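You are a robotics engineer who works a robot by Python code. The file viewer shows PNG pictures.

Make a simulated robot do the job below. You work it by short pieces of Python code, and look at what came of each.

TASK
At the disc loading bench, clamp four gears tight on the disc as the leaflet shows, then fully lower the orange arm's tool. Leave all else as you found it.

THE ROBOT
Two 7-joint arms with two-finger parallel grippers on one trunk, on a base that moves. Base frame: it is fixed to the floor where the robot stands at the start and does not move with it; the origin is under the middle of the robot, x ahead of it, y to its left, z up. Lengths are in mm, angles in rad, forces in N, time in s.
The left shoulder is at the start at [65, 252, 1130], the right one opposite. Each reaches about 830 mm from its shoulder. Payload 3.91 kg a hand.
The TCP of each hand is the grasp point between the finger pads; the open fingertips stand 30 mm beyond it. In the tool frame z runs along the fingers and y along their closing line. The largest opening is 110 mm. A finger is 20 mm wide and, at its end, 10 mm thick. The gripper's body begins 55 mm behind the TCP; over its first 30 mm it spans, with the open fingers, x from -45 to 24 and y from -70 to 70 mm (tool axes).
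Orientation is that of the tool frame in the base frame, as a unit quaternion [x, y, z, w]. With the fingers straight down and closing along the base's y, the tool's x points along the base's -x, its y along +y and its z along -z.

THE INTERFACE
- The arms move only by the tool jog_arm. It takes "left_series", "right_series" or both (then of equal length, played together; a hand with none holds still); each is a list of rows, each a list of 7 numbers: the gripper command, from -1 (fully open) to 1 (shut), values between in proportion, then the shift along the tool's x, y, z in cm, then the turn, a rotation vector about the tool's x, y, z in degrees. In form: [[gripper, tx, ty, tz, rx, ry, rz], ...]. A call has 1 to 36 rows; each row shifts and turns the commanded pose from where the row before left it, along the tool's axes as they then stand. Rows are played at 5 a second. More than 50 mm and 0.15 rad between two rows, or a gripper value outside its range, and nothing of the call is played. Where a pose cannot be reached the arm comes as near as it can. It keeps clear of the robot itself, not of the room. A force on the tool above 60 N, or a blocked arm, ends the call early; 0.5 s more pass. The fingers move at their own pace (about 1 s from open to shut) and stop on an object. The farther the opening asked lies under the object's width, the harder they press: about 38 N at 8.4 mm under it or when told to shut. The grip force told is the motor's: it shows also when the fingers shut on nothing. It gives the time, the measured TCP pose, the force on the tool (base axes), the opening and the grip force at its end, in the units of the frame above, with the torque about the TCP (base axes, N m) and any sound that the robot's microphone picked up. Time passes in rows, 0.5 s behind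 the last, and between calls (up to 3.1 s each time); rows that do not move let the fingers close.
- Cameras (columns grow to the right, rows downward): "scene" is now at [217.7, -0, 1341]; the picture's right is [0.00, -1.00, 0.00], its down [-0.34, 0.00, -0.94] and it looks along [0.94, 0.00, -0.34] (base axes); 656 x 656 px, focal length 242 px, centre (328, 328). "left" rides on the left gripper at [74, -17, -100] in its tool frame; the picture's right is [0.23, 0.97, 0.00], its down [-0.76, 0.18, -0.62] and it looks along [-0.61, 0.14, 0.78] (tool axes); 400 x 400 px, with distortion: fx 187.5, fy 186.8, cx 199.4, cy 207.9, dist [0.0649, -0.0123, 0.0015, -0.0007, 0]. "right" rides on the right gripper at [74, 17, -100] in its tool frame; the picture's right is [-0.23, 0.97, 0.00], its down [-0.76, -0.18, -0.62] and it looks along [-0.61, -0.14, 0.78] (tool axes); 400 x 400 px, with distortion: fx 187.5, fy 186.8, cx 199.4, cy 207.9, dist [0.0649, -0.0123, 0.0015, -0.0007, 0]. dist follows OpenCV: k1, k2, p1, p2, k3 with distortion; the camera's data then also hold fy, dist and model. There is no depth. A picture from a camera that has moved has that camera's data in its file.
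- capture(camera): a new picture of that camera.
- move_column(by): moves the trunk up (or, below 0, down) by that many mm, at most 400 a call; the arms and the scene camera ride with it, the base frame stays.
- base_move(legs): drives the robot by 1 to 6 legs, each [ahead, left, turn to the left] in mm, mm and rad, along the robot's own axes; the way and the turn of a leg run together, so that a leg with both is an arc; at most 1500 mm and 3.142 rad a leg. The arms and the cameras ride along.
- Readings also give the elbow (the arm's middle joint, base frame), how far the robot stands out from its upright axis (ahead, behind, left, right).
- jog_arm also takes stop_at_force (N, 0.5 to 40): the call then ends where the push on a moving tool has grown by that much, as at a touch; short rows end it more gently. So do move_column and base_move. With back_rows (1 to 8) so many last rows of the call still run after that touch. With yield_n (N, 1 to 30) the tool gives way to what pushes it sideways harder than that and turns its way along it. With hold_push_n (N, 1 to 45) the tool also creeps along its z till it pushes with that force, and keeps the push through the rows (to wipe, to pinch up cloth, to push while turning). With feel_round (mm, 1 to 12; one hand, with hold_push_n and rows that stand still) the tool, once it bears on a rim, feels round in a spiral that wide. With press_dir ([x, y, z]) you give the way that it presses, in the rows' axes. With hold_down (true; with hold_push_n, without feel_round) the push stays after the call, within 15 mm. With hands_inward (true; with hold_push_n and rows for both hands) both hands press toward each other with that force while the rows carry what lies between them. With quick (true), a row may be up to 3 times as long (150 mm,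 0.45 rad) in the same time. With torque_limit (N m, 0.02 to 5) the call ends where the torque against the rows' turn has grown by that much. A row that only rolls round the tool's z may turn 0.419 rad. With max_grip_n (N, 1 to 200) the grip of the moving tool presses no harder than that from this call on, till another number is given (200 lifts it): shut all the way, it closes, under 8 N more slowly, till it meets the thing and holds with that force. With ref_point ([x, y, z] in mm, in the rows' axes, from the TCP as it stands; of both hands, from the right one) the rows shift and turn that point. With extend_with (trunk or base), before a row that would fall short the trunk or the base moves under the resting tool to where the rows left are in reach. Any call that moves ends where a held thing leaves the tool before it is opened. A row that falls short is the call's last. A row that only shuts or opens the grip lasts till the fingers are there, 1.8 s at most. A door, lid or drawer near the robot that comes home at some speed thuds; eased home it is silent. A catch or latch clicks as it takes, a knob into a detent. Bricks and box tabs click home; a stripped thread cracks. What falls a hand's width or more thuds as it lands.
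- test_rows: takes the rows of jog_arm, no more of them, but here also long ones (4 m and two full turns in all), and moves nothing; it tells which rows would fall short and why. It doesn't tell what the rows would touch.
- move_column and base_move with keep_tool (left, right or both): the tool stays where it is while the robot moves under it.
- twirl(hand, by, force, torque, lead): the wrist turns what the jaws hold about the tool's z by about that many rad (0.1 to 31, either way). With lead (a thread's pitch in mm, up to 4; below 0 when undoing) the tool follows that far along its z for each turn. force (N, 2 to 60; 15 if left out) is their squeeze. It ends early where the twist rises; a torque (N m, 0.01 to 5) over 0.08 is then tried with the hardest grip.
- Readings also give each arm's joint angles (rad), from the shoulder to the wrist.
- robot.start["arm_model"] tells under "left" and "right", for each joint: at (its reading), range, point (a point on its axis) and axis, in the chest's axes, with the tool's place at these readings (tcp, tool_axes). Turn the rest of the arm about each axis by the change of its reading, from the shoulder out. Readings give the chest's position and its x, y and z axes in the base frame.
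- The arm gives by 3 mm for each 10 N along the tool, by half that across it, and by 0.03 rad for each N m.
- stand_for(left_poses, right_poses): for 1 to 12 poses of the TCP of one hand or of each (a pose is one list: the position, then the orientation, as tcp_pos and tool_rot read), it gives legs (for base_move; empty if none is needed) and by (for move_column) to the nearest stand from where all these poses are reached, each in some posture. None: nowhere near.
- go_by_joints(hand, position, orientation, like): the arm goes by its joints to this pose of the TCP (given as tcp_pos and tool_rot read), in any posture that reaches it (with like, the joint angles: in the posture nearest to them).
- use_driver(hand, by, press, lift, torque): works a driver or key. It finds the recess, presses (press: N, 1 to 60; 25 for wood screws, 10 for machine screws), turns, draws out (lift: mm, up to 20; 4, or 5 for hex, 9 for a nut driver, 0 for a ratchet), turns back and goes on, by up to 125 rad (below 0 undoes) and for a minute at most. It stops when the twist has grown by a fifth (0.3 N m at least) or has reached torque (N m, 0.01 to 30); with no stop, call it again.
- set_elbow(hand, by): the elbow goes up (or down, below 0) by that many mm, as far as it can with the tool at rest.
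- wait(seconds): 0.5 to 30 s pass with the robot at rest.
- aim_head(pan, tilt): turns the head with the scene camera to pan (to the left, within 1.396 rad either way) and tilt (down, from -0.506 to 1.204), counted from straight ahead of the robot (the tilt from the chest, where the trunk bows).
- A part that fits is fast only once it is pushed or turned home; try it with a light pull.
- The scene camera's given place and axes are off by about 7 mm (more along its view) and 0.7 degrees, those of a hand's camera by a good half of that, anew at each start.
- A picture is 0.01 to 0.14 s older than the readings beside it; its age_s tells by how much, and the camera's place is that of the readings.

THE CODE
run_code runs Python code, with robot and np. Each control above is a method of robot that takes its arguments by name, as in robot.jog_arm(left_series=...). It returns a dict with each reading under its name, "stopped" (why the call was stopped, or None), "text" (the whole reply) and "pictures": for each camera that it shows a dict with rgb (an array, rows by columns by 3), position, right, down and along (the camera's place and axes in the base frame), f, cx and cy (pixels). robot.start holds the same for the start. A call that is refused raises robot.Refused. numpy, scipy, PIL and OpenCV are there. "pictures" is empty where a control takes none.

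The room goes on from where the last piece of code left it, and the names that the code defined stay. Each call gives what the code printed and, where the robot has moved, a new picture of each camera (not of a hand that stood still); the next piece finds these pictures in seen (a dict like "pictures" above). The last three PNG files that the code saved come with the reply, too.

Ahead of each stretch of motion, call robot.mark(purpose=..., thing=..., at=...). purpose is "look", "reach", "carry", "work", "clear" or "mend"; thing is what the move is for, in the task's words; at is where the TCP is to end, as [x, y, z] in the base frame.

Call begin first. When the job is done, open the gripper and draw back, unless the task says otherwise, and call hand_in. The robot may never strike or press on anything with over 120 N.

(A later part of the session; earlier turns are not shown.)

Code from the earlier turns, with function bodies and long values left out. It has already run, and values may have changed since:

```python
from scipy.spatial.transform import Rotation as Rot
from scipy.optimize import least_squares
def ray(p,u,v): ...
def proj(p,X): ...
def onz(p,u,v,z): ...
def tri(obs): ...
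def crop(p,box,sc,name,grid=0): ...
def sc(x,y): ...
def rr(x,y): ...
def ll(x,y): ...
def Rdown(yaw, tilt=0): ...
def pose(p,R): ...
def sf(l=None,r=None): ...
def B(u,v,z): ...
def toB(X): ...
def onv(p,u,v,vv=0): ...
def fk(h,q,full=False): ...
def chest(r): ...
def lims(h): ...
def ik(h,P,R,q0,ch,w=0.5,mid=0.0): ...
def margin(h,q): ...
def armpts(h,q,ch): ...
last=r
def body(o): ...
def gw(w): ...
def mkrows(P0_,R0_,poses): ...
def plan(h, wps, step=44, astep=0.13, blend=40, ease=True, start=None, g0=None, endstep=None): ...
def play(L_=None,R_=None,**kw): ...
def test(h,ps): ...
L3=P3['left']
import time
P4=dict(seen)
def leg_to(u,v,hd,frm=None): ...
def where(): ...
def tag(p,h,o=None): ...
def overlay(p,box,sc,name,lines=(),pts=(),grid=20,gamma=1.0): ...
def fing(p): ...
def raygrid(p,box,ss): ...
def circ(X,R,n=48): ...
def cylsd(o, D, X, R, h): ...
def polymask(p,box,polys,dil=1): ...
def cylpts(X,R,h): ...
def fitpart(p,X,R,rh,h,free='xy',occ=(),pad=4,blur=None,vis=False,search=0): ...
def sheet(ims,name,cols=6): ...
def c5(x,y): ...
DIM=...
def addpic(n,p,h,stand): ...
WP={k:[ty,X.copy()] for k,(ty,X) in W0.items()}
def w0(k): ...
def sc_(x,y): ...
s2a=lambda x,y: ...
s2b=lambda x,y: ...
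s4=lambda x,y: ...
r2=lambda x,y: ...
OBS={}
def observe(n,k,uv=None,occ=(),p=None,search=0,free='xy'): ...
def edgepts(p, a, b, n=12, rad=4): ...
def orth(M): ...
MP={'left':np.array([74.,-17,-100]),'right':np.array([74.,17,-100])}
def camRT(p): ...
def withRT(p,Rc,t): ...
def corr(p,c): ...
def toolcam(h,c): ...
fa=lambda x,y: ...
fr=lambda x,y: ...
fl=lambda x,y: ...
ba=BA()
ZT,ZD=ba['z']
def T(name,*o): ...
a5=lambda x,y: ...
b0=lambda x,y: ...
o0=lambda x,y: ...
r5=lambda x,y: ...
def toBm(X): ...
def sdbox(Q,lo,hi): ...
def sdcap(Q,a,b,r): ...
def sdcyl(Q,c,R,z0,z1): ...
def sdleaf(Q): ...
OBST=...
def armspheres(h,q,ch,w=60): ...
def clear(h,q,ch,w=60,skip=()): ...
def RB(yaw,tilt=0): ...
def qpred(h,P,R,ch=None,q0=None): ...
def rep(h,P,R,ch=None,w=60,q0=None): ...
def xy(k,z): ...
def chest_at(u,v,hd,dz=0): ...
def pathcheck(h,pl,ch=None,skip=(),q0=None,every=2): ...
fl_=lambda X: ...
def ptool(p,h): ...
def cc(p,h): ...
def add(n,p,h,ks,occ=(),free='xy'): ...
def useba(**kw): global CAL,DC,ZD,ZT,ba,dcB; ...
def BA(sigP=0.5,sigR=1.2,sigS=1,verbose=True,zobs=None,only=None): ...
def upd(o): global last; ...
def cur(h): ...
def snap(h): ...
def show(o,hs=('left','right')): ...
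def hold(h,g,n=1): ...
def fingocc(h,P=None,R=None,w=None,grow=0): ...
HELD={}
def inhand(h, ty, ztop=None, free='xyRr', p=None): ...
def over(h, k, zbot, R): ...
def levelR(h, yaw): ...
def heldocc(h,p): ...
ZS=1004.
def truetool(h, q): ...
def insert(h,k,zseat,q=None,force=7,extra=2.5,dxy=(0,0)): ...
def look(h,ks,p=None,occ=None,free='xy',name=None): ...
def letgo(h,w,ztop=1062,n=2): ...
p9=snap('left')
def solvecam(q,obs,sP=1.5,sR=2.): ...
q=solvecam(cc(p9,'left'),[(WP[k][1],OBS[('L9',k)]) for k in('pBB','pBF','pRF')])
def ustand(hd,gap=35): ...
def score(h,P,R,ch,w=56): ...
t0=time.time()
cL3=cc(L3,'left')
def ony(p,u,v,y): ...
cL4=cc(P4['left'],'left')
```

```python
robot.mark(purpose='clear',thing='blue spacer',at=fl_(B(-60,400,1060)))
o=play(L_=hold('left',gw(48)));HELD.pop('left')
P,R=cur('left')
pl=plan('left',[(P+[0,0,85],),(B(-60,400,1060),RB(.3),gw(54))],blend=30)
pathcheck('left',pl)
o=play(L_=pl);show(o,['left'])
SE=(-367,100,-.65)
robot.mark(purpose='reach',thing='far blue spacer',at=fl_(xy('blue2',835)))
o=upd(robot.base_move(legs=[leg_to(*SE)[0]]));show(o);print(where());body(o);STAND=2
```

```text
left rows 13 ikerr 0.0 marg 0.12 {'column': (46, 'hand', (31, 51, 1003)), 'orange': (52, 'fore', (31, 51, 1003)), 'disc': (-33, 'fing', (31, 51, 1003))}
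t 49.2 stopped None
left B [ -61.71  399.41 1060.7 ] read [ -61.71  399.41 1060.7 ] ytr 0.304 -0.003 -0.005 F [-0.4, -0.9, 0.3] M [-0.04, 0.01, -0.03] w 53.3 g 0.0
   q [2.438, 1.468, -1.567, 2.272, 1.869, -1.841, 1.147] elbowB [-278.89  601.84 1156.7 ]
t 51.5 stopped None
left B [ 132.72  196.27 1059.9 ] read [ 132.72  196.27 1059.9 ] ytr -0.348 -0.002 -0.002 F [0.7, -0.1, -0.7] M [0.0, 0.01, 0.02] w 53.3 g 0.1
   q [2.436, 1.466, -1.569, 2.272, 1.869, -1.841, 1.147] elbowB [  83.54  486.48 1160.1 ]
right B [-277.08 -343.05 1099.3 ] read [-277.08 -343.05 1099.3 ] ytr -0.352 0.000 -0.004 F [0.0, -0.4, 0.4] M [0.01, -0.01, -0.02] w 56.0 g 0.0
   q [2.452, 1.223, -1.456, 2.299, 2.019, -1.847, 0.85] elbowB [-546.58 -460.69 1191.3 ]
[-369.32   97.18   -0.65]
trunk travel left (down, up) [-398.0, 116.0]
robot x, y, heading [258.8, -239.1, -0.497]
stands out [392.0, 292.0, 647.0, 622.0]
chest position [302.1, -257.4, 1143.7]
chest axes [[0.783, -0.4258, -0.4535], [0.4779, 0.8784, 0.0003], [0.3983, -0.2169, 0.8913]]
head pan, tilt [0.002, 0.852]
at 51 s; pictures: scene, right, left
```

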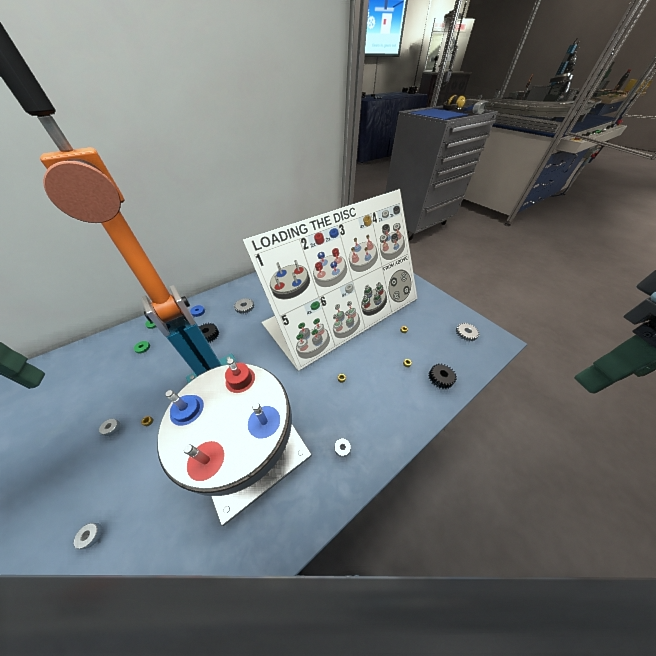

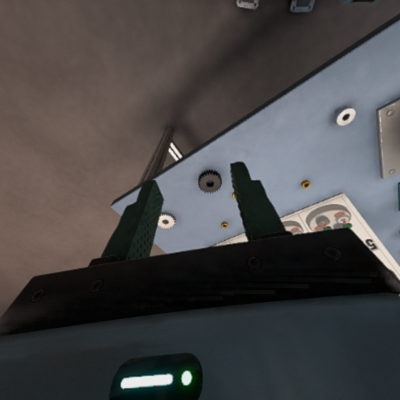

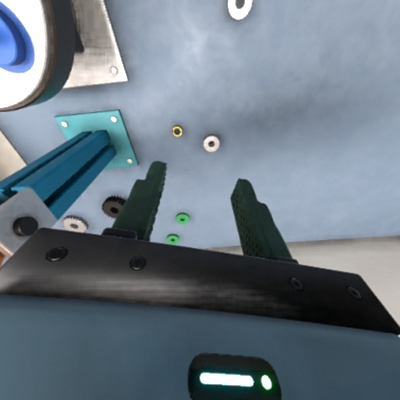

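```python
ps=snap('scene');p10=snap('left');p10r=snap('right')
ims=add('S10',ps,'scene',['blue2','white2','g2','nutL','nutL2','brassL','nutR','brass1','brass3','brass4','blackR','whiteR','pRF','pBF'])
ims+=add('L10',p10,'left',['g1','g2','brassL','nutL2','white2'],occ=fingocc('left'))
ims+=add('R10',p10r,'right',['blackR','nutR','brass1','brass3'],occ=fingocc('right'))
sheet(ims,'a.png',12)
useba(sigP=.8,only=('S10','L10','R10'))
def grasp(k,yaw,tilt=0,clr=2.5,x0=0):
    R=RB(yaw,tilt);a=R.apply([x0,0,26]);low=min(R.apply([sx,0,30])[2] for sx in(-10,10))
    return np.array([WP[k][1][0]-a[0],WP[k][1][1]-a[1],ZT+clr-low]),R
for k in('blue2','g1','g2','white2'): print(k,toB(WP[k][1]))
for yw,tl in((0,.25),(-.2,.3),(-.3,.35)): rep('left',*grasp('blue2',yw,tl,2,2),w=54)
```

```text
S10 blue2 moved [ 0.16 -2.02  0.  ] [17.7   5.5  10.   24.03]
S10 white2 moved [ 0.94 -1.35  0.  ] [27.    9.   10.   10.86]
S10 g2 moved [ 0.57 -1.35  0.  ] [17.5   5.5   6.    7.72]
S10 nutL moved [ 0.38 -1.07  0.  ] [15.    5.2  12.   15.56]
S10 nutL2 moved [ 0.23 -1.59  0.  ] [15.   5.2 12.  11.8]
S10 brassL moved [ 0.46 -1.47  0.  ] [ 8.5   5.6  10.    8.16]
S10 nutR moved [-0.15 -1.67  0.  ] [15.    5.2  12.   14.08]
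S10 brass1 moved [ 0.01 -1.43  0.  ] [ 8.5  5.6 10.   9.8]
S10 brass3 moved [-0.07 -1.79  0.  ] [ 8.5   5.6  10.   11.93]
S10 brass4 moved [-0.01 -1.68  0.  ] [ 8.5   5.6  10.    9.68]
S10 blackR moved [-0.39 -1.6   0.  ] [27.    9.   20.   13.47]
S10 whiteR moved [-0.1  -2.16  0.  ] [27.    9.   10.   16.56]
S10 pRF moved [-0.5  -1.14  0.  ] [22.58  0.    0.   16.48]
S10 pBF moved [-0.3  -1.49  0.  ] [22.51  0.    0.   29.59]
L10 g1 moved [ 0.57 -0.68  0.  ] [17.5  5.5  6.   3.8]
L10 g2 moved [ 0.79 -0.45  0.  ] [17.5   5.5   6.    6.75]
L10 brassL moved [ 0.48 -0.1   0.  ] [ 8.5   5.6  10.   12.55]
L10 nutL2 moved [0.62 0.04 0.  ] [15.    5.2  12.   11.89]
L10 white2 moved [ 1.87 -0.4   0.  ] [27.    9.   10.   22.34]
R10 blackR moved [-1.01 -2.42  0.  ] [27.    9.   20.    9.59]
R10 nutR moved [-0.19 -2.63  0.  ] [15.    5.2  12.   11.59]
R10 brass1 moved [-1.08 -2.75  0.  ] [ 8.5  5.6 10.   6.9]
R10 brass3 moved [-1.16 -2.77  0.  ] [ 8.5   5.6  10.    6.43]
scene [ 3.43 -3.9   9.7  -5.59  2.82 -4.89] +- [0.56 0.74 0.78 0.91 1.   0.88]
left [-1.92 -1.08  2.37  0.21  5.8   3.31] +- [0.19 0.44 0.75 1.25 1.12 0.94]
right [ 3.58 -0.91  2.25  2.95  4.56  2.19] +- [0.22 0.46 0.73 1.13 1.08 0.98]
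z [802.32 951.87] +- [0.86 0.79]
fg [ 0.09 -0.43  1.09] +- [0.64 0.11 0.22]
ht [-0.68 -0.61 -1.24  0.91 -0.01 -0.8   2.44] +- [0.38 0.4  0.33 0.46 0.49 0.45 0.36]
('st', 0) [0.42 0.56 1.02] +- [0.52 0.53 0.64]
('st', 1) [-0. -0. -0.] +- [0.01 0.01 0.01]
('st', 2) [0.03 0.73 0.26] +- [0.54 0.54 0.72]
L10 rms px 0.07 [-0.56 -0.35  0.08  0.41 -0.24  0.04]
R10 rms px 0.05 [ 0.73 -0.   -0.44 -0.07  1.07 -0.18]
S10 rms px 0.08 [-0.31 -0.01  0.03 -0.45 -0.12 -0.22]
blue2 [408.22 -25.15 811.71]
g1 [434.72  87.15 809.23]
g2 [363.55 126.43 809.23]
white2 [ 349.24 -140.    812.31]
left [403.72 -25.15 835.86] err 0.0 [ 1.76  0.55 -1.36  0.88  1.14 -1.32  1.  ] marg 0.68 elbow [ 157.93  207.62 1058.94] {'wall': (56, 'hand'), 'column': (30, 'fore'), 'orange': (48, 'fore')}
left [402.56 -24.   835.94] err 0.0 [ 1.73  0.61 -1.33  0.99  1.1  -1.27  0.85] marg 0.73 elbow [ 159.46  229.19 1053.04] {'wall': (48, 'hand'), 'column': (35, 'fore'), 'orange': (56, 'fore')}
left [401.5  -23.07 835.93] err 0.0 [ 1.7   0.66 -1.3   1.07  1.06 -1.23  0.79] marg 0.77 elbow [ 159.2   244.62 1047.36] {'wall': (47, 'hand'), 'column': (39, 'fore'), 'orange': (57, 'fore')}
at 51 s; pictures: a.png
```

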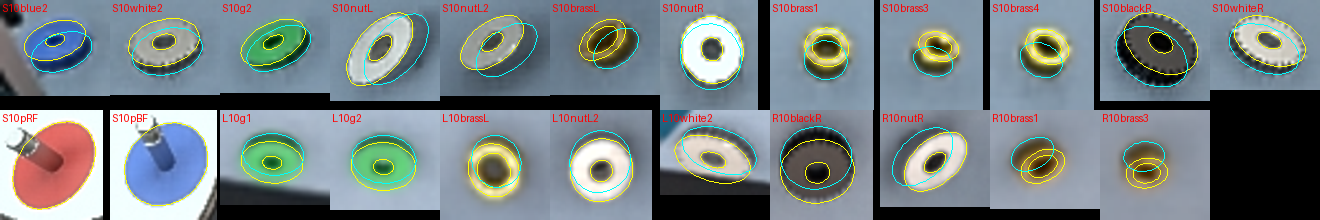

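```python
Pg,Rg=grasp('blue2',-.2,.3,2,2)
pl=plan('left',[(B(290,175,935),Rg,gw(54)),(B(385,70,890),),(Pg+[0,0,32],)],blend=50,step=40)
w=pathcheck('left',pl,every=1);t=test('left',pl);print(t)
if min(v[0] for v in w.values())>20 and 'every row' in t:
    o=play(L_=pl);show(o,['left']);print(clear('left',last['left_joint angles'],chest(last)))
    p=snap('left');fd=look('left',['blue2','white2','g1'],p=p,name='a.png')
```

```text
left rows 14 ikerr 0.0 marg 0.16 {'orange': (40, 'fore', (401, -16, 869)), 'column': (38, 'fore', (402, -24, 867)), 'wall': (48, 'hand', (402, -24, 867))}
every row is in reach
t 54.6 stopped None
left B [401.57 -24.99 866.3 ] read [401.57 -24.99 866.3 ] ytr -0.203 0.299 0.006 F [-0.1, -0.2, -0.1] M [0.0, 0.03, -0.01] w 53.3 g 0.0
   q [1.974, 0.639, -1.751, 1.037, 1.393, -1.168, 0.918] elbowB [ 169.41  230.27 1109.4 ]
{'wall': (49, 'hand'), 'column': (40, 'fore'), 'orange': (30, 'fore')}
left blue2 B [409.19 -25.82 811.71] moved [ 0.97 -0.68  0.  ] [17.7   5.5  10.   11.54]
left white2 B [ 351.2  -139.33  812.31] moved [1.96 0.68 0.  ] [27.    9.   10.   38.13]
left g1 B [435.96  85.3  809.23] moved [ 1.25 -1.85  0.  ] [17.5   5.5   6.    9.61]
at 55 s; pictures: scene, left, a.png
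```

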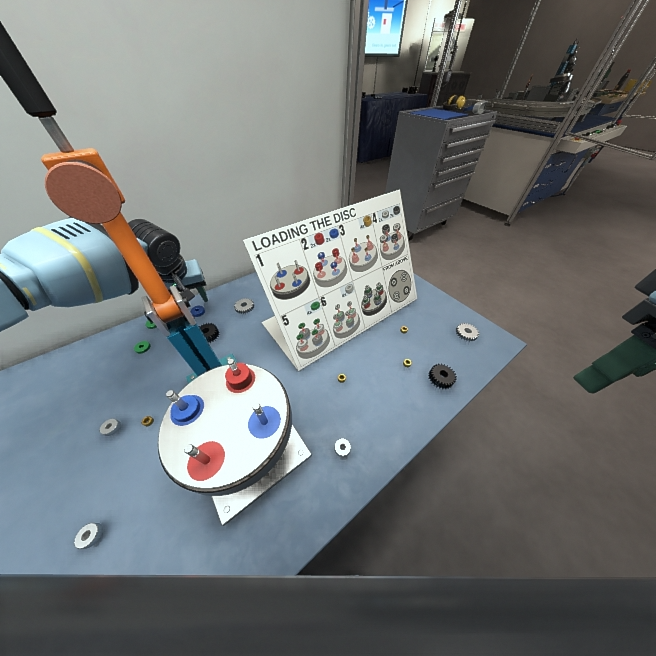

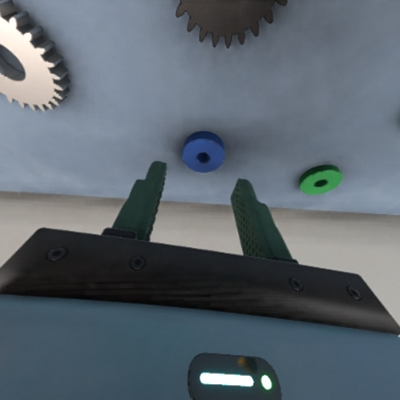

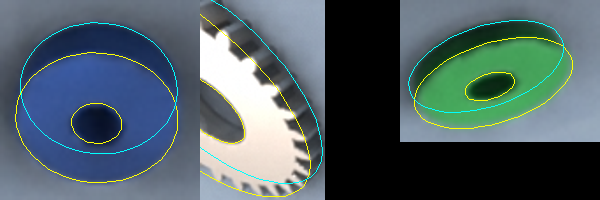

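```python
def pick(h,k,yaw,tilt=0,clr=2.5,x0=0,X=None,name='a.png'):
    if X is not None: WP[k][1]=np.array(X)
    Pg,Rg=grasp(k,yaw,tilt,clr,x0)
    ps=plan(h,[(Pg+[0,0,12],Rg),(Pg,)],step=14,blend=6)
    key='L_' if h=='left' else 'R_'
    o=play(**{key:ps},stop_at_force=6)
    if o['stopped']: show(o,[h]);return o
    o=play(**{key:hold(h,1)});show(o,[h])
    inhand(h,WP[k][0],WP[k][1][2]).save(name);print('tcp',toB(cur(h)[0]),'aim',toB(Pg));return o
o=pick('left','blue2',-.2,.3,2,2,fd['blue2'])
```

```text
t 56.9 stopped None
left B [401.19 -25.54 836.3 ] read [401.28 -24.24 837.8 ] ytr -0.200 0.297 -0.005 F [1.0, 0.2, 0.3] M [-0.01, 0.0, 0.02] w 34.2 g 37.6
   q [1.916, 0.632, -1.74, 1.011, 1.372, -1.112, 0.92] elbowB [ 169.46  229.25 1095.  ]
left blue top in tool [ 2.41  0.21 26.73] [18.29  5.26 10.   11.35]
tcp [403.37 -24.06 837.93] aim [403.53 -24.68 835.94]
at 57 s; pictures: scene, left, a.png
```

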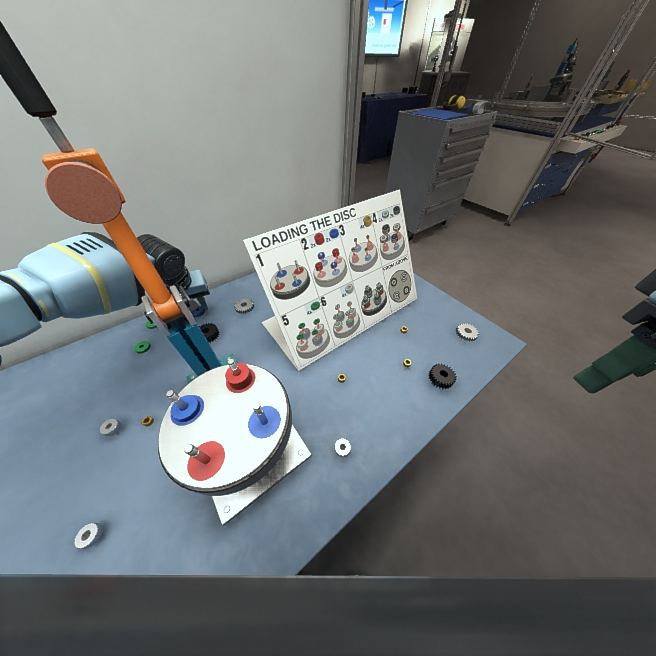

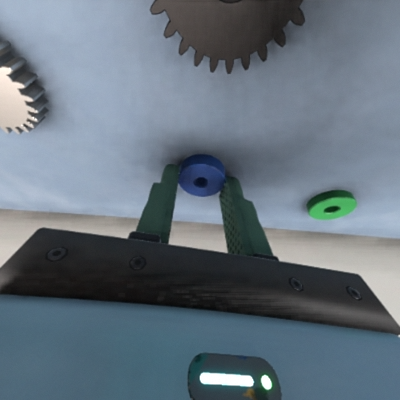

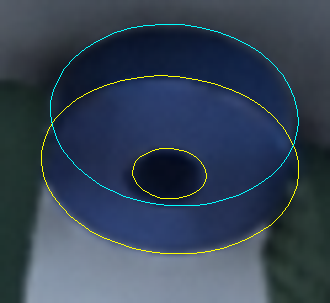

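```python
def chestclear(h,pl):
    x,y,th=last['robot x, y, heading'];Rz=Rot.from_euler('z',-th);m=1e9
    for P,R,g in pl:
        pts=np.array([(a,b,z) for a in(-45,24) for b in(-70,70) for z in(-55,-110)]+[(104,MP[h][1],-108),(50,0,-190),(-50,0,-190),(0,50,-190),(0,-50,-190)],float)
        Q=Rz.apply(P+R.apply(pts)-[x,y,0]);front=np.interp(Q[:,2],[800,1000,1150,1400],[40,130,215,230])
        d=np.hypot(np.maximum(Q[:,0]-front,0),np.maximum(np.abs(Q[:,1])-200,0));m=min(m,d.min())
    print('chest clearance',round(m));return m
P,R=cur('left');Rl_=levelR('left',-2.0);Ph=over('left','pBF',ZS+13,Rl_)
pl=plan('left',[(P+[0,0,36],),(B(385,70,892),),(B(290,178,940),levelR('left',-.45)),(B(130,190,1065),levelR('left',-1.3)),(Ph+[0,0,22],Rl_),(Ph,)],blend=45)
w=pathcheck('left',pl,every=1);chestclear('left',pl);t=test('left',pl);print(t)
```

```text
left rows 23 ikerr 0.0 marg 0.04 {'wall': (48, 'hand', (403, -24, 856)), 'column': (39, 'fore', (403, -24, 856)), 'orange': (37, 'fore', (400, -7, 877)), 'disc': (18, 'fing', (-47, -25, 1053))}
chest clearance 31
every row is in reach
at 57 s; pictures: scene
```

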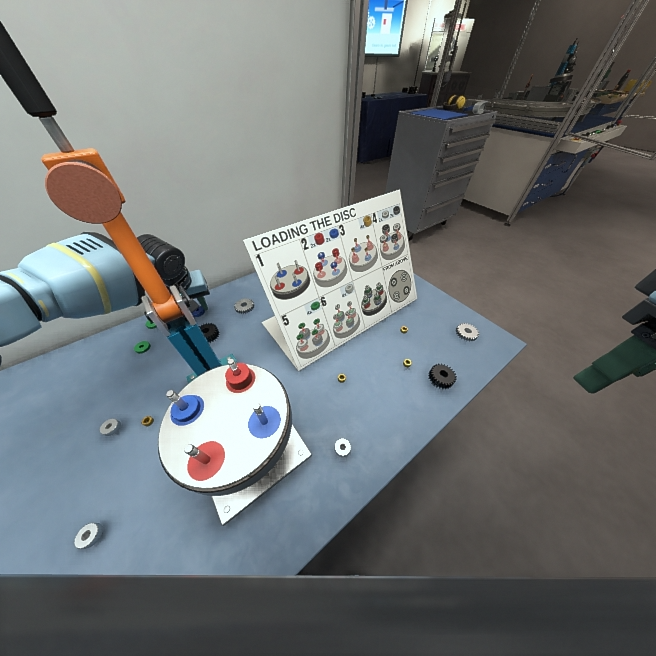

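```python
robot.mark(purpose='carry',thing='blue spacer to the front blue stud',at=fl_(over('left','pBF',ZD,Rl_)))
o=play(L_=pl);show(o,['left'])
STACK={'pRB':['red'],'pBB':['blue'],'pRF':[],'pBF':[]}
def stackocc(k):
    out=[cylpts(xy(k,ZS),5.6,ZS-ZD)];z=ZD
    for ty in STACK[k]:
        if ty=='brass': out.append(cylpts(xy(k,z+10),9.2,10));continue
        z+=DIM[ty][2];out.append(cylpts(xy(k,z),DIM[ty][0]+1.2,DIM[ty][2]))
    return out
def discobs(h,p,ks,name='a.png'):
    q=cc(p,h);obs=[];ims=[]
    for k in ks:
        occ=heldocc(h,p)+fingocc(h)+sum([stackocc(j) for j in STACK],[])
        f=fitpart(q,xy(k,ZD),22.6,0,0,'xy',occ,vis=250);ims.append(f['im']);obs.append((xy(k,ZD),f['uv']));print(k,toB(f['X'])-toB(xy(k,ZD)),round(f['rms'],1))
    sheet(ims,name);return obs
p=snap('left');obs=discobs('left',p,['pBF','pRF']);q=solvecam(cc(p,'left'),obs)
old=HELD['left']['top'].copy();inhand('left','blue',p=p).save('b.png');print(old)
```

```text
t 62.0 stopped None
left B [ -46.8   -24.58 1054.3 ] read [ -46.8   -24.58 1054.3 ] ytr -2.000 0.302 -0.014 F [-0.3, 0.0, -0.3] M [0.01, 0.0, -0.01] w 34.0 g 38.3
   q [2.372, 0.75, -1.529, 2.386, 1.857, -1.285, 0.298] elbowB [ 158.36  274.92 1221.6 ]
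pBF [-0.29  1.67  0.  ] 20.8
pRF [-0.12  1.55  0.  ] 8.1
cam corr [ 0.44  1.    0.98 -0.36  0.9  -0.49] res px [ 0.07 -0.01 -0.04  0.01]
left blue top in tool [ 2.2   0.18 26.79] [18.07  5.44 10.   19.93]
[ 2.41  0.21 26.73]
at 62 s; pictures: scene, left, a.png, b.png
```

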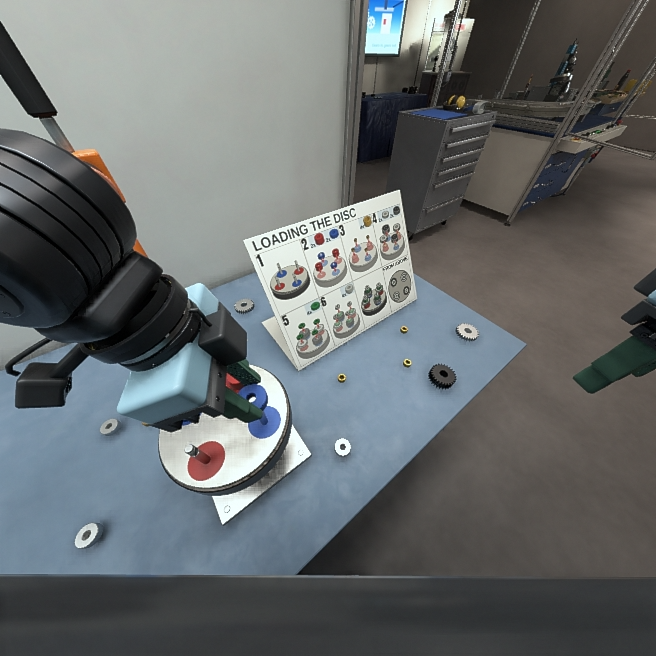

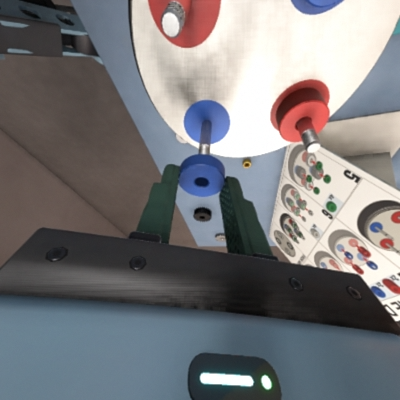

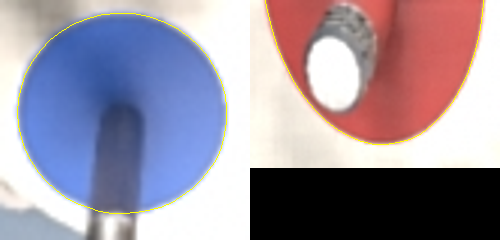

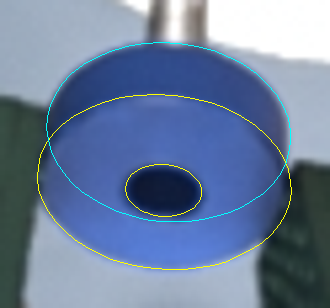

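```python
o,zb=insert('left','pBF',ZD,q)
```

```text
shift [ -0.46  -0.58 -11.55] turn [-2.29 -3.32  0.  ]
t 65.5 stopped stopped in row 13 (left hand): the force on the tool changed by as much as was asked; the commanded pose now lies on the row's line, as far along as the tool got
left B [-48.38 -25.66 988.  ] read [-48.38 -25.66 988.  ] ytr -2.000 0.301 -0.004 F [1.4, 1.9, 1.3] M [-0.02, -0.06, 0.03] w 34.0 g 37.3
   q [2.257, 0.742, -1.653, 2.443, 1.621, -1.206, 0.36] elbowB [ 168.48  265.6  1189.5 ]
  >> stopped in row 13 (left hand): the force on the tool changed by as much as was asked; the commanded pose now lies on the row's line, as far along as the tool got
bottom at [-50.68 -31.01 951.76] seat 951.8665865513243
at 66 s; pictures: scene, left
```

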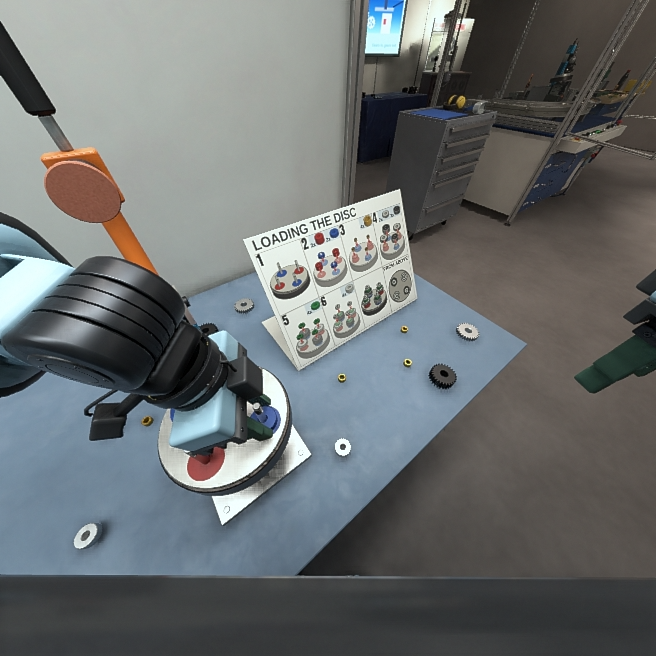

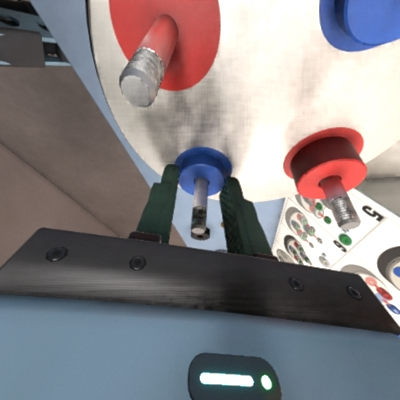

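```python
STACK['pBF']=['blue']
def boxlines(lo,hi,col):
    import itertools
    out=[]
    for a,b in itertools.product((lo[0],hi[0]),(lo[1],hi[1])): out.append(([B(a,b,z) for z in np.linspace(lo[2],hi[2],6)],col))
    return out
cS10=ba['cams']['S10'];cS0=ba['cams']['S0'];cS4=ba['cams']['S4']
ls=boxlines((455,-665,802),(495,-625,1500),'lime')+[([B(488,v,802) for v in(-665,-200,300)],'red'),([B(u,-665,802) for u in(-207,488)],'red')]
overlay(cS0,(480,40,640,380),3.5,'a.png',ls);overlay(cS10,(300,0,440,300),4,'b.png',ls);overlay(ba['cams']['S5'],(530,60,656,280),5,'c.png',ls)
```

```text
at 66 s; pictures: a.png, b.png, c.png
```

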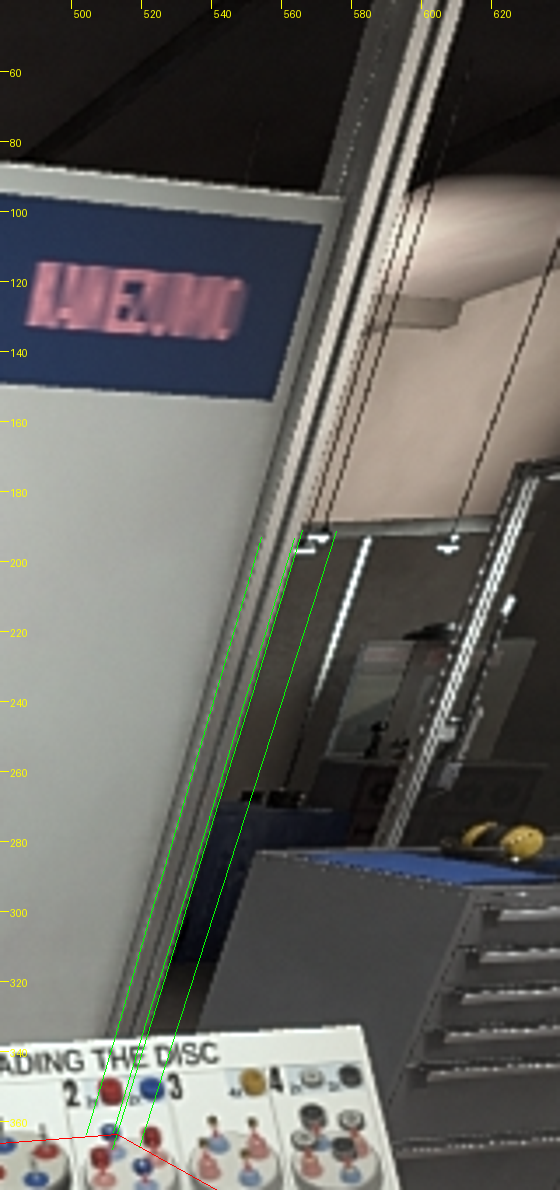

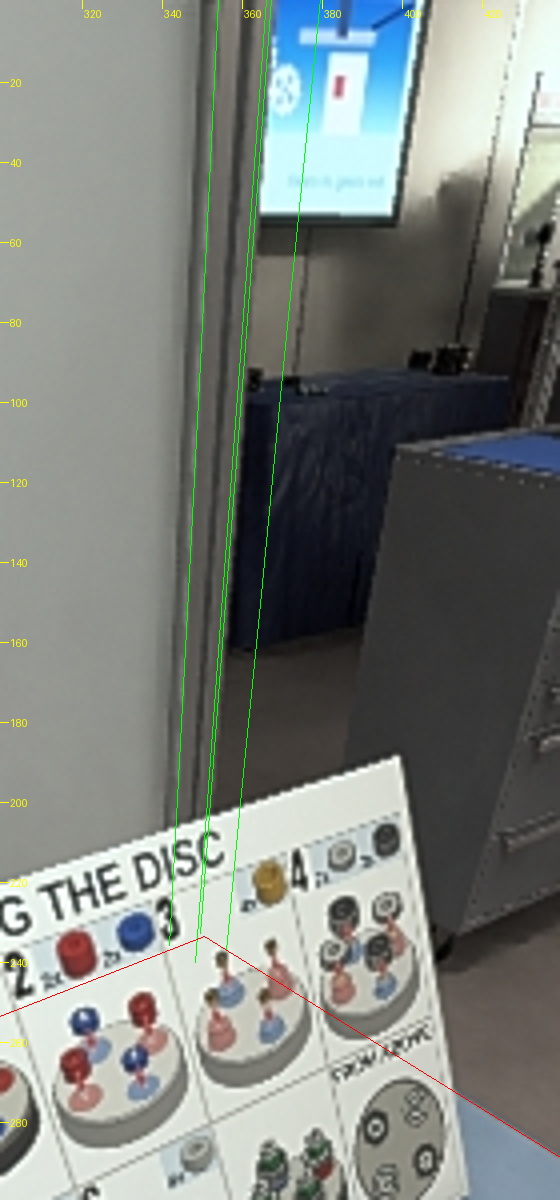

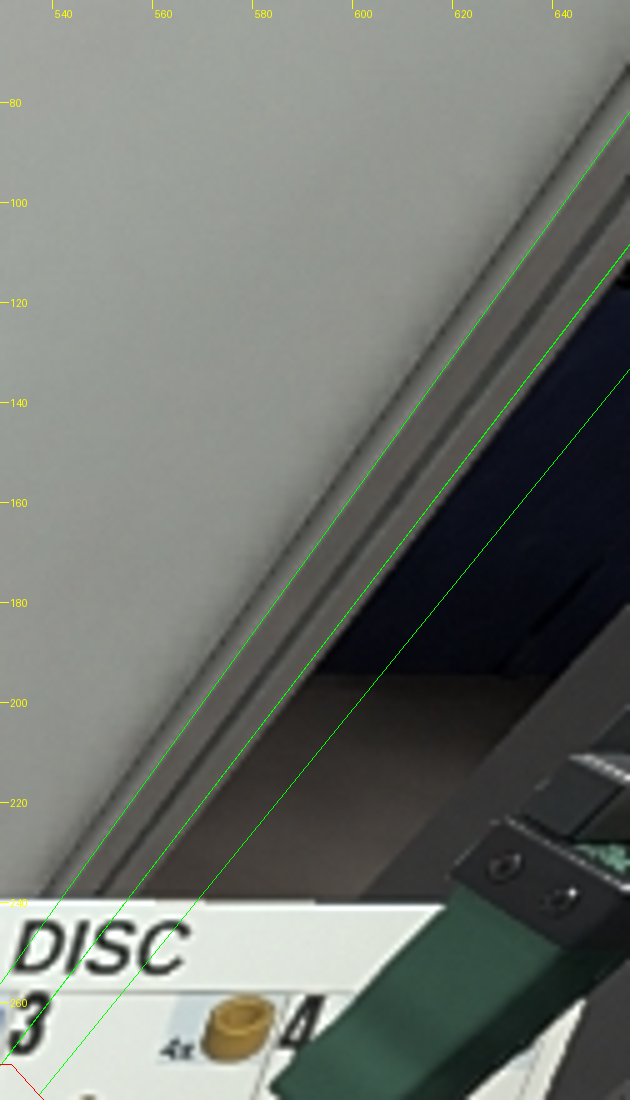

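```python
OBST['post']=lambda Q:sdbox(Q,(489,-670,0),(540,-620,2200))
OBST['wall']=lambda Q:sdbox(Q,(490,-665,780),(540,800,2200))
print(toB(WP['red2'][1]))
for st in((-40,-830,1.57),(20,-860,1.57),(-40,-880,1.57),(60,-900,1.57),(0,-800,1.3),(-40,-760,1.2)):
    print(st);ch=chest_at(*st)
    for yw,tl in((1.57,0),(.8,0),(.8,.2)): rep('right',*grasp('red2',yw,tl,3),ch,54)
```

```text
[ 394.9  -292.54  821.64]
(-40, -830, 1.57)
right [ 394.9  -292.54  835.32] err 0.0 [ 1.75  1.06 -1.46  1.46  1.44 -1.41  0.41] marg 0.60 elbow [ 487.29 -582.35 1078.04] {'wall': (-55, 'up'), 'post': (-20, 'up')}
right [ 394.9  -292.54  835.32] err 0.0 [ 1.75  1.06 -1.46  1.46  1.44 -1.41  1.18] marg 0.60 elbow [ 487.27 -582.35 1077.95] {'wall': (-55, 'up'), 'post': (-20, 'up')}
right [ 391.3  -296.24  836.71] err 0.0 [ 1.7   1.1  -1.42  1.65  1.2  -1.37  1.35] marg 0.63 elbow [ 496.27 -598.01 1074.  ] {'wall': (-64, 'up'), 'post': (-36, 'up')}
(20, -860, 1.57)
right [ 394.9  -292.54  835.32] err 0.0 [ 1.8   0.9  -1.5   1.41  1.44 -1.42  0.51] marg 0.59 elbow [ 515.51 -572.16 1076.01] {'wall': (-82, 'up'), 'post': (-36, 'up')}
right [ 394.9  -292.54  835.32] err 0.0 [ 1.8   0.9  -1.5   1.41  1.44 -1.42  1.28] marg 0.59 elbow [ 515.49 -572.17 1075.85] {'wall': (-83, 'up'), 'post': (-36, 'up')}
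right [ 391.3  -296.24  836.71] err 0.0 [ 1.77  0.94 -1.49  1.59  1.2  -1.4   1.45] marg 0.61 elbow [ 524.26 -583.07 1072.49] {'wall': (-74, 'up'), 'post': (-43, 'up')}
(-40, -880, 1.57)
right [ 394.9  -292.54  835.32] err 0.0 [ 1.79  0.9  -1.46  1.2   1.46 -1.42  0.3 ] marg 0.59 elbow [ 454.5  -591.44 1074.48] {'wall': (-22, 'up'), 'post': (-13, 'up')}
right [ 394.9  -292.54  835.32] err 0.0 [ 1.79  0.9  -1.46  1.2   1.46 -1.42  1.07] marg 0.59 elbow [ 454.48 -591.43 1074.42] {'wall': (-22, 'up'), 'post': (-13, 'up')}
right [ 391.3  -296.24  836.71] err 0.0 [ 1.74  0.97 -1.43  1.42  1.23 -1.37  1.25] marg 0.64 elbow [ 469.38 -609.95 1070.29] {'wall': (-37, 'up'), 'post': (-36, 'up')}
(60, -900, 1.57)
right [ 394.9  -292.54  835.32] err 0.0 [ 1.83  0.73 -1.52  1.23  1.45 -1.43  0.5 ] marg 0.58 elbow [ 513.01 -573.67 1073.49] {'wall': (-81, 'up'), 'post': (-42, 'up')}
right [ 394.9  -292.54  835.32] err 0.0 [ 1.83  0.73 -1.52  1.23  1.45 -1.43  1.27] marg 0.58 elbow [ 512.98 -573.68 1073.34] {'wall': (-81, 'up'), 'post': (-42, 'up')}
right [ 391.3  -296.24  836.71] err 0.0 [ 1.81  0.78 -1.52  1.42  1.22 -1.4   1.45] marg 0.61 elbow [ 524.29 -583.33 1071.01] {'wall': (-74, 'up'), 'post': (-51, 'up')}
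(0, -800, 1.3)
right [ 394.9  -292.54  835.32] err 0.0 [ 1.85  0.63 -1.57  1.34  1.44 -1.42  0.45] marg 0.58 elbow [ 500.4  -578.49 1074.37] {'wall': (-68, 'up'), 'post': (-21, 'up')}
right [ 394.9  -292.54  835.32] err 0.0 [ 1.85  0.63 -1.57  1.34  1.44 -1.42  1.22] marg 0.58 elbow [ 500.37 -578.51 1074.2 ] {'wall': (-68, 'up'), 'post': (-21, 'up')}
right [ 391.3  -296.24  836.71] err 0.0 [ 1.83  0.67 -1.56  1.53  1.21 -1.4   1.4 ] marg 0.61 elbow [ 510.81 -591.31 1069.93] {'wall': (-79, 'up'), 'post': (-30, 'up')}
(-40, -760, 1.2)
right [ 394.9  -292.54  835.32] err 0.0 [ 1.86  0.61 -1.57  1.35  1.44 -1.42  0.37] marg 0.58 elbow [ 477.25 -585.99 1074.42] {'wall': (-45, 'up'), 'post': (-22, 'up')}
right [ 394.9  -292.54  835.32] err 0.0 [ 1.85  0.61 -1.57  1.35  1.44 -1.42  1.14] marg 0.58 elbow [ 477.23 -585.99 1074.3 ] {'wall': (-45, 'up'), 'post': (-22, 'up')}
right [ 391.3  -296.24  836.71] err 0.0 [ 1.82  0.67 -1.56  1.54  1.2  -1.39  1.31] marg 0.62 elbow [ 488.27 -602.65 1068.45] {'wall': (-56, 'up'), 'post': (-41, 'up')}
at 66 s; pictures: none, as the robot has not moved
```

```python
def pathcheck(h,pl,ch=None,skip=(),q0=None,every=1,quiet=False):
    ch=ch or chest(last);worst={};em=0;mm=9
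    for (w_,mid) in((0.01,1.0),(1.0,0.25)):
        q=np.array(last[h+'_joint angles']) if q0 is None else q0
        for P,R,g in pl[::-1][::every][::-1]:
            q,e=ik(h,P,R,q,ch,w_,mid);em=max(em,e);mm=min(mm,margin(h,q))
            for k,v in clear(h,q,ch,55*(1-g),skip).items():
                if k not in worst or v[0]<worst[k][0]: worst[k]=(v[0],v[1],tuple(int(x) for x in toB(P)))
    if not quiet: print(h,'rows',len(pl),'ikerr %.1f marg %.2f'%(em,mm),worst)
    return worst
for st in((-160,-830,1.57),(-200,-820,1.57),(-130,-870,1.57),(-230,-790,1.4)):
    ch=chest_at(*st);Pg,Rg=grasp('red2',1.2,0,3);st0=(B(330,-790,1080),RB(1.2));q0,_=qpred('right',*st0,ch)
    pl=plan('right',[(B(375,-600,960),),(B(385,-380,890),),(Pg+[0,0,35],),(Pg,)],start=st0,g0=gw(54));print(st,q0);pathcheck('right',pl,ch,q0=q0)
```

```text
(-160, -830, 1.57) [ 2.08  2.57 -0.98  2.43  2.05 -2.01  0.33]
right rows 16 ikerr 14.9 marg 0.00 {'wall': (13, 'hand', (394, -294, 861)), 'post': (18, 'up', (384, -399, 896)), 'leaf': (43, 'up', (394, -292, 835))}
(-200, -820, 1.57) [ 2.06  2.57 -1.05  2.28  1.94 -2.01  0.16]
right rows 16 ikerr 17.3 marg 0.00 {'wall': (13, 'hand', (394, -294, 861)), 'post': (41, 'hand', (365, -638, 984)), 'leaf': (19, 'up', (394, -292, 835))}
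(-130, -870, 1.57) [ 2.06  2.57 -0.92  2.51  2.13 -1.94  0.43]
right rows 16 ikerr 4.6 marg 0.00 {'wall': (5, 'up', (384, -399, 896)), 'post': (1, 'up', (384, -399, 896)), 'leaf': (60, 'up', (394, -292, 835))}
(-230, -790, 1.4) [ 1.9   2.54 -1.05  2.25  1.95 -1.82 -0.01]
right rows 16 ikerr 0.0 marg 0.06 {'wall': (13, 'hand', (394, -294, 861)), 'post': (41, 'hand', (365, -638, 984)), 'leaf': (-8, 'up', (394, -292, 835))}
at 66 s; pictures: none, as the robot has not moved
```

```python
def rob(x,y,z):
    X,Y,th=last['robot x, y, heading'];return np.array([X,Y,0])+Rot.from_euler('z',th).apply([x,y,z])
def Rrob(yaw,tilt=0): return Rdown(last['robot x, y, heading'][2]+yaw,tilt)
def legs_via(sts):
    frm=last['robot x, y, heading'];out=[]
    for st in sts: lg,frm=leg_to(*st,frm=frm);out.append(lg)
    return out
def basecheck(legs,qs=None):
    x,y,th=last['robot x, y, heading'];cp,cR=chest(last);R0_=Rot.from_euler('z',-th).as_matrix();cl=R0_@(cp-[x,y,0]);cRl=R0_@cR;worst={}
    bodyp=np.array([(175,175),(175,90),(175,-90),(175,-175),(120,175),(120,-175),(-290,150),(-290,-150),(-290,0),(0,200),(0,-200),(-150,200),(-150,-200)],float)
    hip=np.array([(5,200),(5,-200),(45,110),(45,-110),(45,0),(-290,150),(-290,-150),(-150,200),(-150,-200)],float)
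    for a,l,t in legs:
        n=12
        for i in range(n):
            th+=t/n/2;x+=(a*np.cos(th)-l*np.sin(th))/n;y+=(a*np.sin(th)+l*np.cos(th))/n;th+=t/n/2
            Rz=Rot.from_euler('z',th).as_matrix();ch=(np.array([x,y,0])+Rz@cl,Rz@cRl)
            for h in('left','right'):
                for k,v in clear(h,(qs or {}).get(h,last[h+'_joint angles']),ch,last[h+'_width']).items(): worst[h+k]=min(worst.get(h+k,99),v[0])
            Q=toBm(np.c_[bodyp,np.full(len(bodyp),500.)]@Rz.T+[x,y,0]);worst['leg']=min(worst.get('leg',999),round(sdbox(Q,(-200,-665,0),(500,-600,780)).min()))
            Q=toBm(np.c_[hip,np.full(len(hip),790.)]@Rz.T+[x,y,0]);worst['top']=min(worst.get('top',999),round(sdbox(Q,(-209,-668,770),(500,2000,802)).min()))
    print('base path',worst);return worst
print('leg foot',toB(onz(ba['cams']['S2'],457,381,0)),toB(onz(ba['cams']['R0'],117,138,0)))
robot.mark(purpose='clear',thing='blue spacer',at=fl_(rob(400,230,1110)))
o=play(L_=hold('left',gw(48)));HELD.pop('left')
P,R=cur('left')
pl=plan('left',[(P+[0,0,85],),(rob(400,240,1110),Rrob(-.3),gw(40))],blend=30)
pr=plan('right',[(rob(340,-400,1060),Rrob(0,.25),gw(54))])
pathcheck('left',pl);pathcheck('right',pr);print(test('left',pl),test('right',pr))
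o=play(pl,pr);show(o)
SR=(-130,-900,1.4);legs=legs_via([(-520,-400,.15),(-450,-860,.8),SR]);print(legs);basecheck(legs)
```

```text
leg foot [-161.7  -632.97    0.  ] [-161.74 -623.39    0.  ]
left rows 13 ikerr 0.0 marg 0.08 {'orange': (-12, 'hand', (71, 35, 1104)), 'disc': (-28, 'fing', (-48, -25, 1007)), 'column': (28, 'fing', (83, 41, 1107))}
right rows 6 ikerr 0.0 marg 0.13 {}
every row is in reach every row is in reach
t 69.3 stopped None
left B [  93.89   47.1  1109.2 ] read [  93.89   47.1  1109.2 ] ytr -0.947 -0.004 0.000 F [-4.9, 0.1, -1.8] M [0.08, -0.29, -0.11] w 39.8 g 0.0
   q [2.578, 0.939, -1.669, 2.093, 2.016, -1.705, 0.869] elbowB [ 142.82  346.75 1245.2 ]
right B [-340.68 -425.27 1060.1 ] read [-340.68 -425.27 1060.1 ] ytr -0.645 0.248 0.001 F [-0.5, 0.2, -0.2] M [-0.01, 0.05, 0.02] w 54.1 g 0.0
   q [2.377, 1.649, -1.459, 2.381, 1.712, -1.714, 0.737] elbowB [-667.94 -407.16 1138.2 ]
[[-23.86596157596977, -533.1612642960972, 0.7989999999999999], [-150.7653110988498, -448.95010067209466, 0.6500000000000001], [111.16241324832484, -307.9283851722799, 0.5999999999999998]]
base path {'leftcolumn': 44, 'leftorange': 7, 'leg': 47, 'top': 73, 'rightleaf': 69}
at 69 s; pictures: scene, right, left
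```

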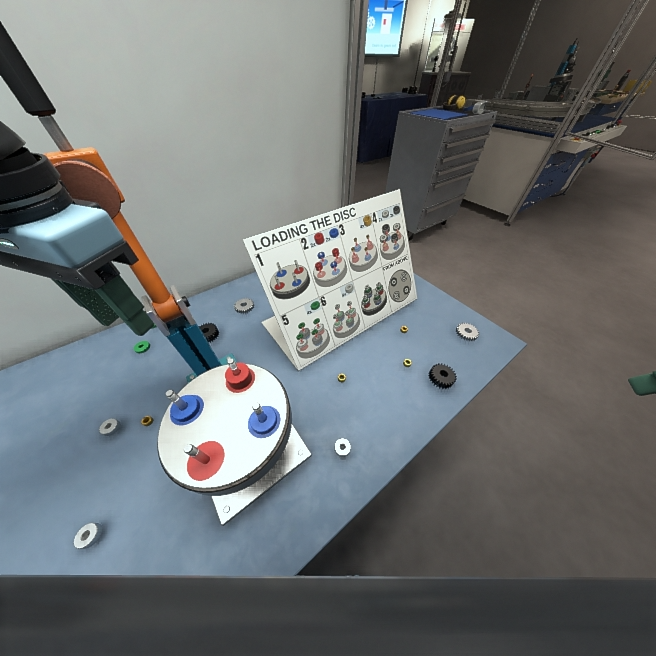

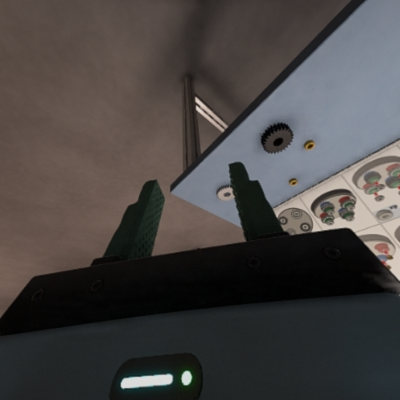

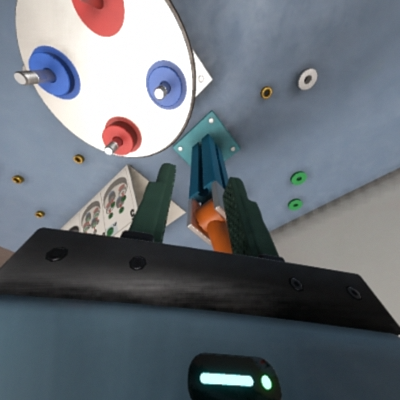

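```python
def gate(h,pl,lim=8,ignore=('disc',),**kw):
    w=pathcheck(h,pl,**kw);t=test(h,pl)
    bad={k:v for k,v in w.items() if v[0]<lim and not(k in ignore and v[1]=='fing')}
    if bad or 'every row' not in t: raise RuntimeError(str(bad)+t)
robot.mark(purpose='mend',thing='left hand off the orange arm',at=fl_(B(-20,110,1105)))
pl=plan('left',[(B(-20,110,1105),)],step=30)
print(test('left',pl));o=play(L_=pl);show(o,['left'])
ps=snap('scene')
a=overlay(cc(ps,'scene'),(0,0,260,380),2.5,None,[([B(140,7.8,1203.5),B(230.8,6.7,1249.9),B(160,8,1032)],'lime')]);b=overlay(ba['cams']['S10'],(0,0,260,380),2.5,None,[([B(140,7.8,1203.5),B(230.8,6.7,1249.9),B(160,8,1032)],'lime')]);sheet([a,b],'a.png')
legs=legs_via([(-520,-400,.15),(-470,-890,.8),(-130,-915,1.4)]);basecheck(legs)
```

```text
every row is in reach
t 71.2 stopped None
left B [ -19.8   108.58 1104.9 ] read [ -19.8   108.58 1104.9 ] ytr -0.945 -0.004 -0.006 F [-0.7, -0.4, 0.6] M [0.02, -0.01, 0.04] w 39.8 g 0.1
   q [2.646, 1.021, -1.517, 2.487, 2.224, -1.653, 1.208] elbowB [ 128.95  378.08 1250.3 ]
base path {'leg': 62, 'top': 73}
at 71 s; pictures: scene, left, a.png
```

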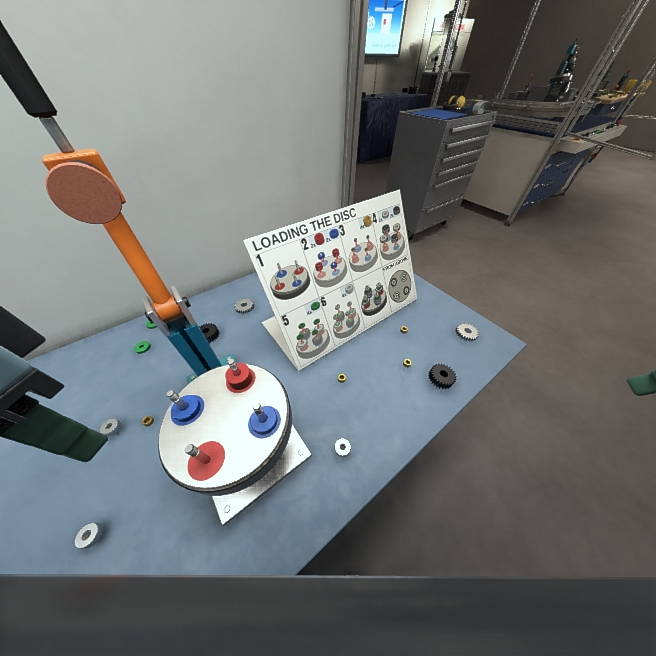

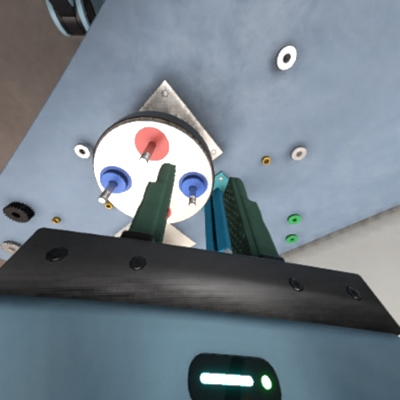

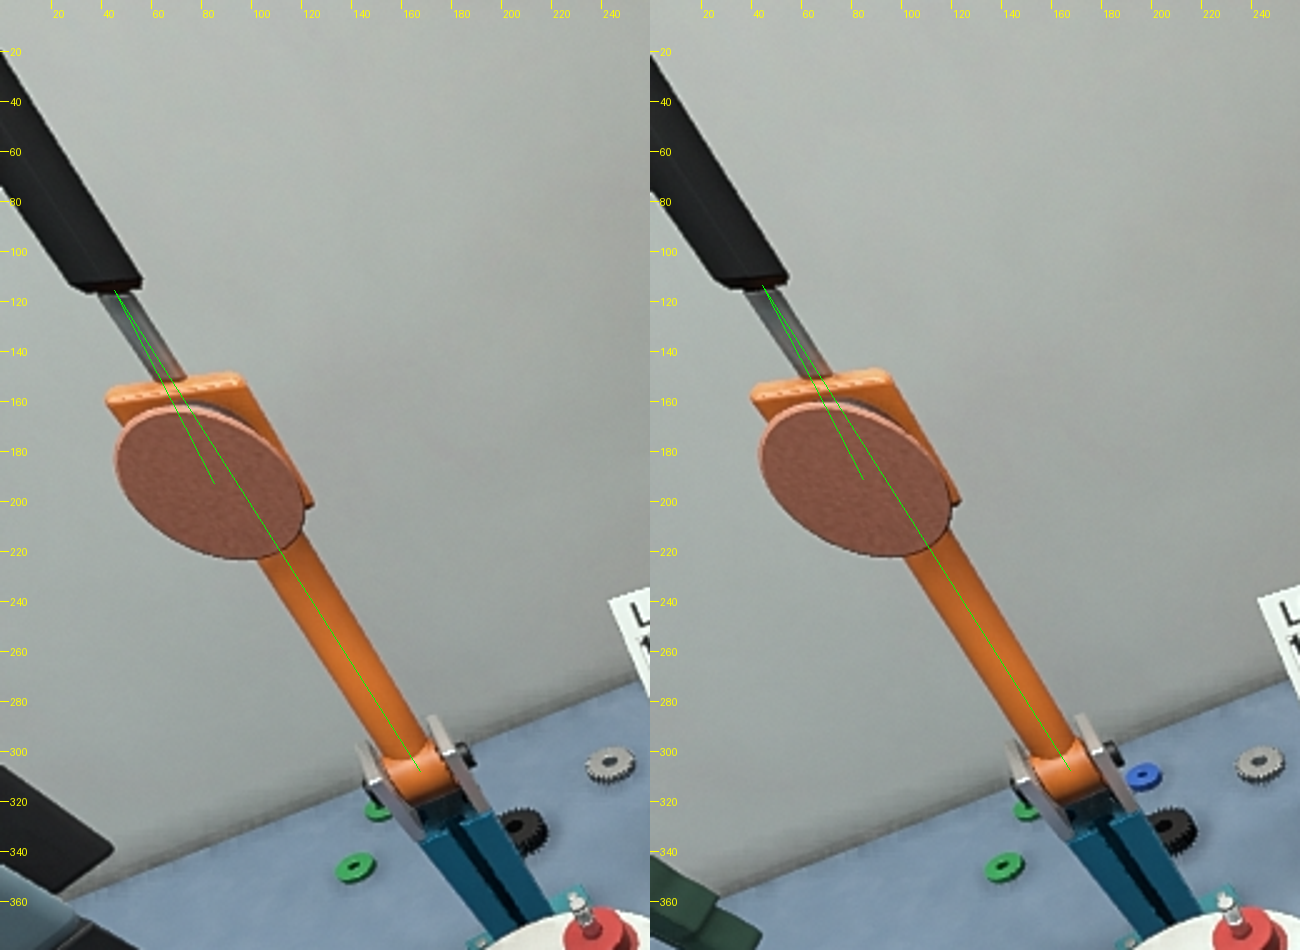

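```python
robot.mark(purpose='reach',thing='red spacer behind the leaflet',at=fl_(xy('red2',835)))
o=upd(robot.base_move(legs=legs));show(o);print(where());STAND=3
print(clear('right',last['right_joint angles'],chest(last)))
```

```text
t 86.7 stopped stopped in leg 3: the robot was blocked (the scanner: something stands in the base's way); the commanded pose is now the measured one
left B [-354.89 -591.61 1105.5 ] read [-354.89 -591.61 1105.5 ] ytr 0.844 -0.006 -0.006 F [0.5, 0.5, -0.1] M [-0.05, 0.03, 0.01] w 39.8 g 0.0
   q [2.644, 1.021, -1.518, 2.485, 2.224, -1.653, 1.206] elbowB [-649.22 -503.43 1249.7 ]
right B [ 236.77 -788.23 1061.4 ] read [ 236.77 -788.23 1061.4 ] ytr 1.148 0.246 -0.001 F [-0.5, 0.4, 0.2] M [0.0, -0.04, -0.03] w 54.1 g 0.0
   q [2.374, 1.651, -1.464, 2.381, 1.709, -1.709, 0.735] elbowB [  288.46 -1110.68  1141.1 ]
  >> stops so far: 1
  >> stopped in leg 3: the robot was blocked (the scanner: something stands in the base's way); the commanded pose is now the measured one
[-270.93 -926.72    1.14]
{}
at 87 s; pictures: scene, right, left
```

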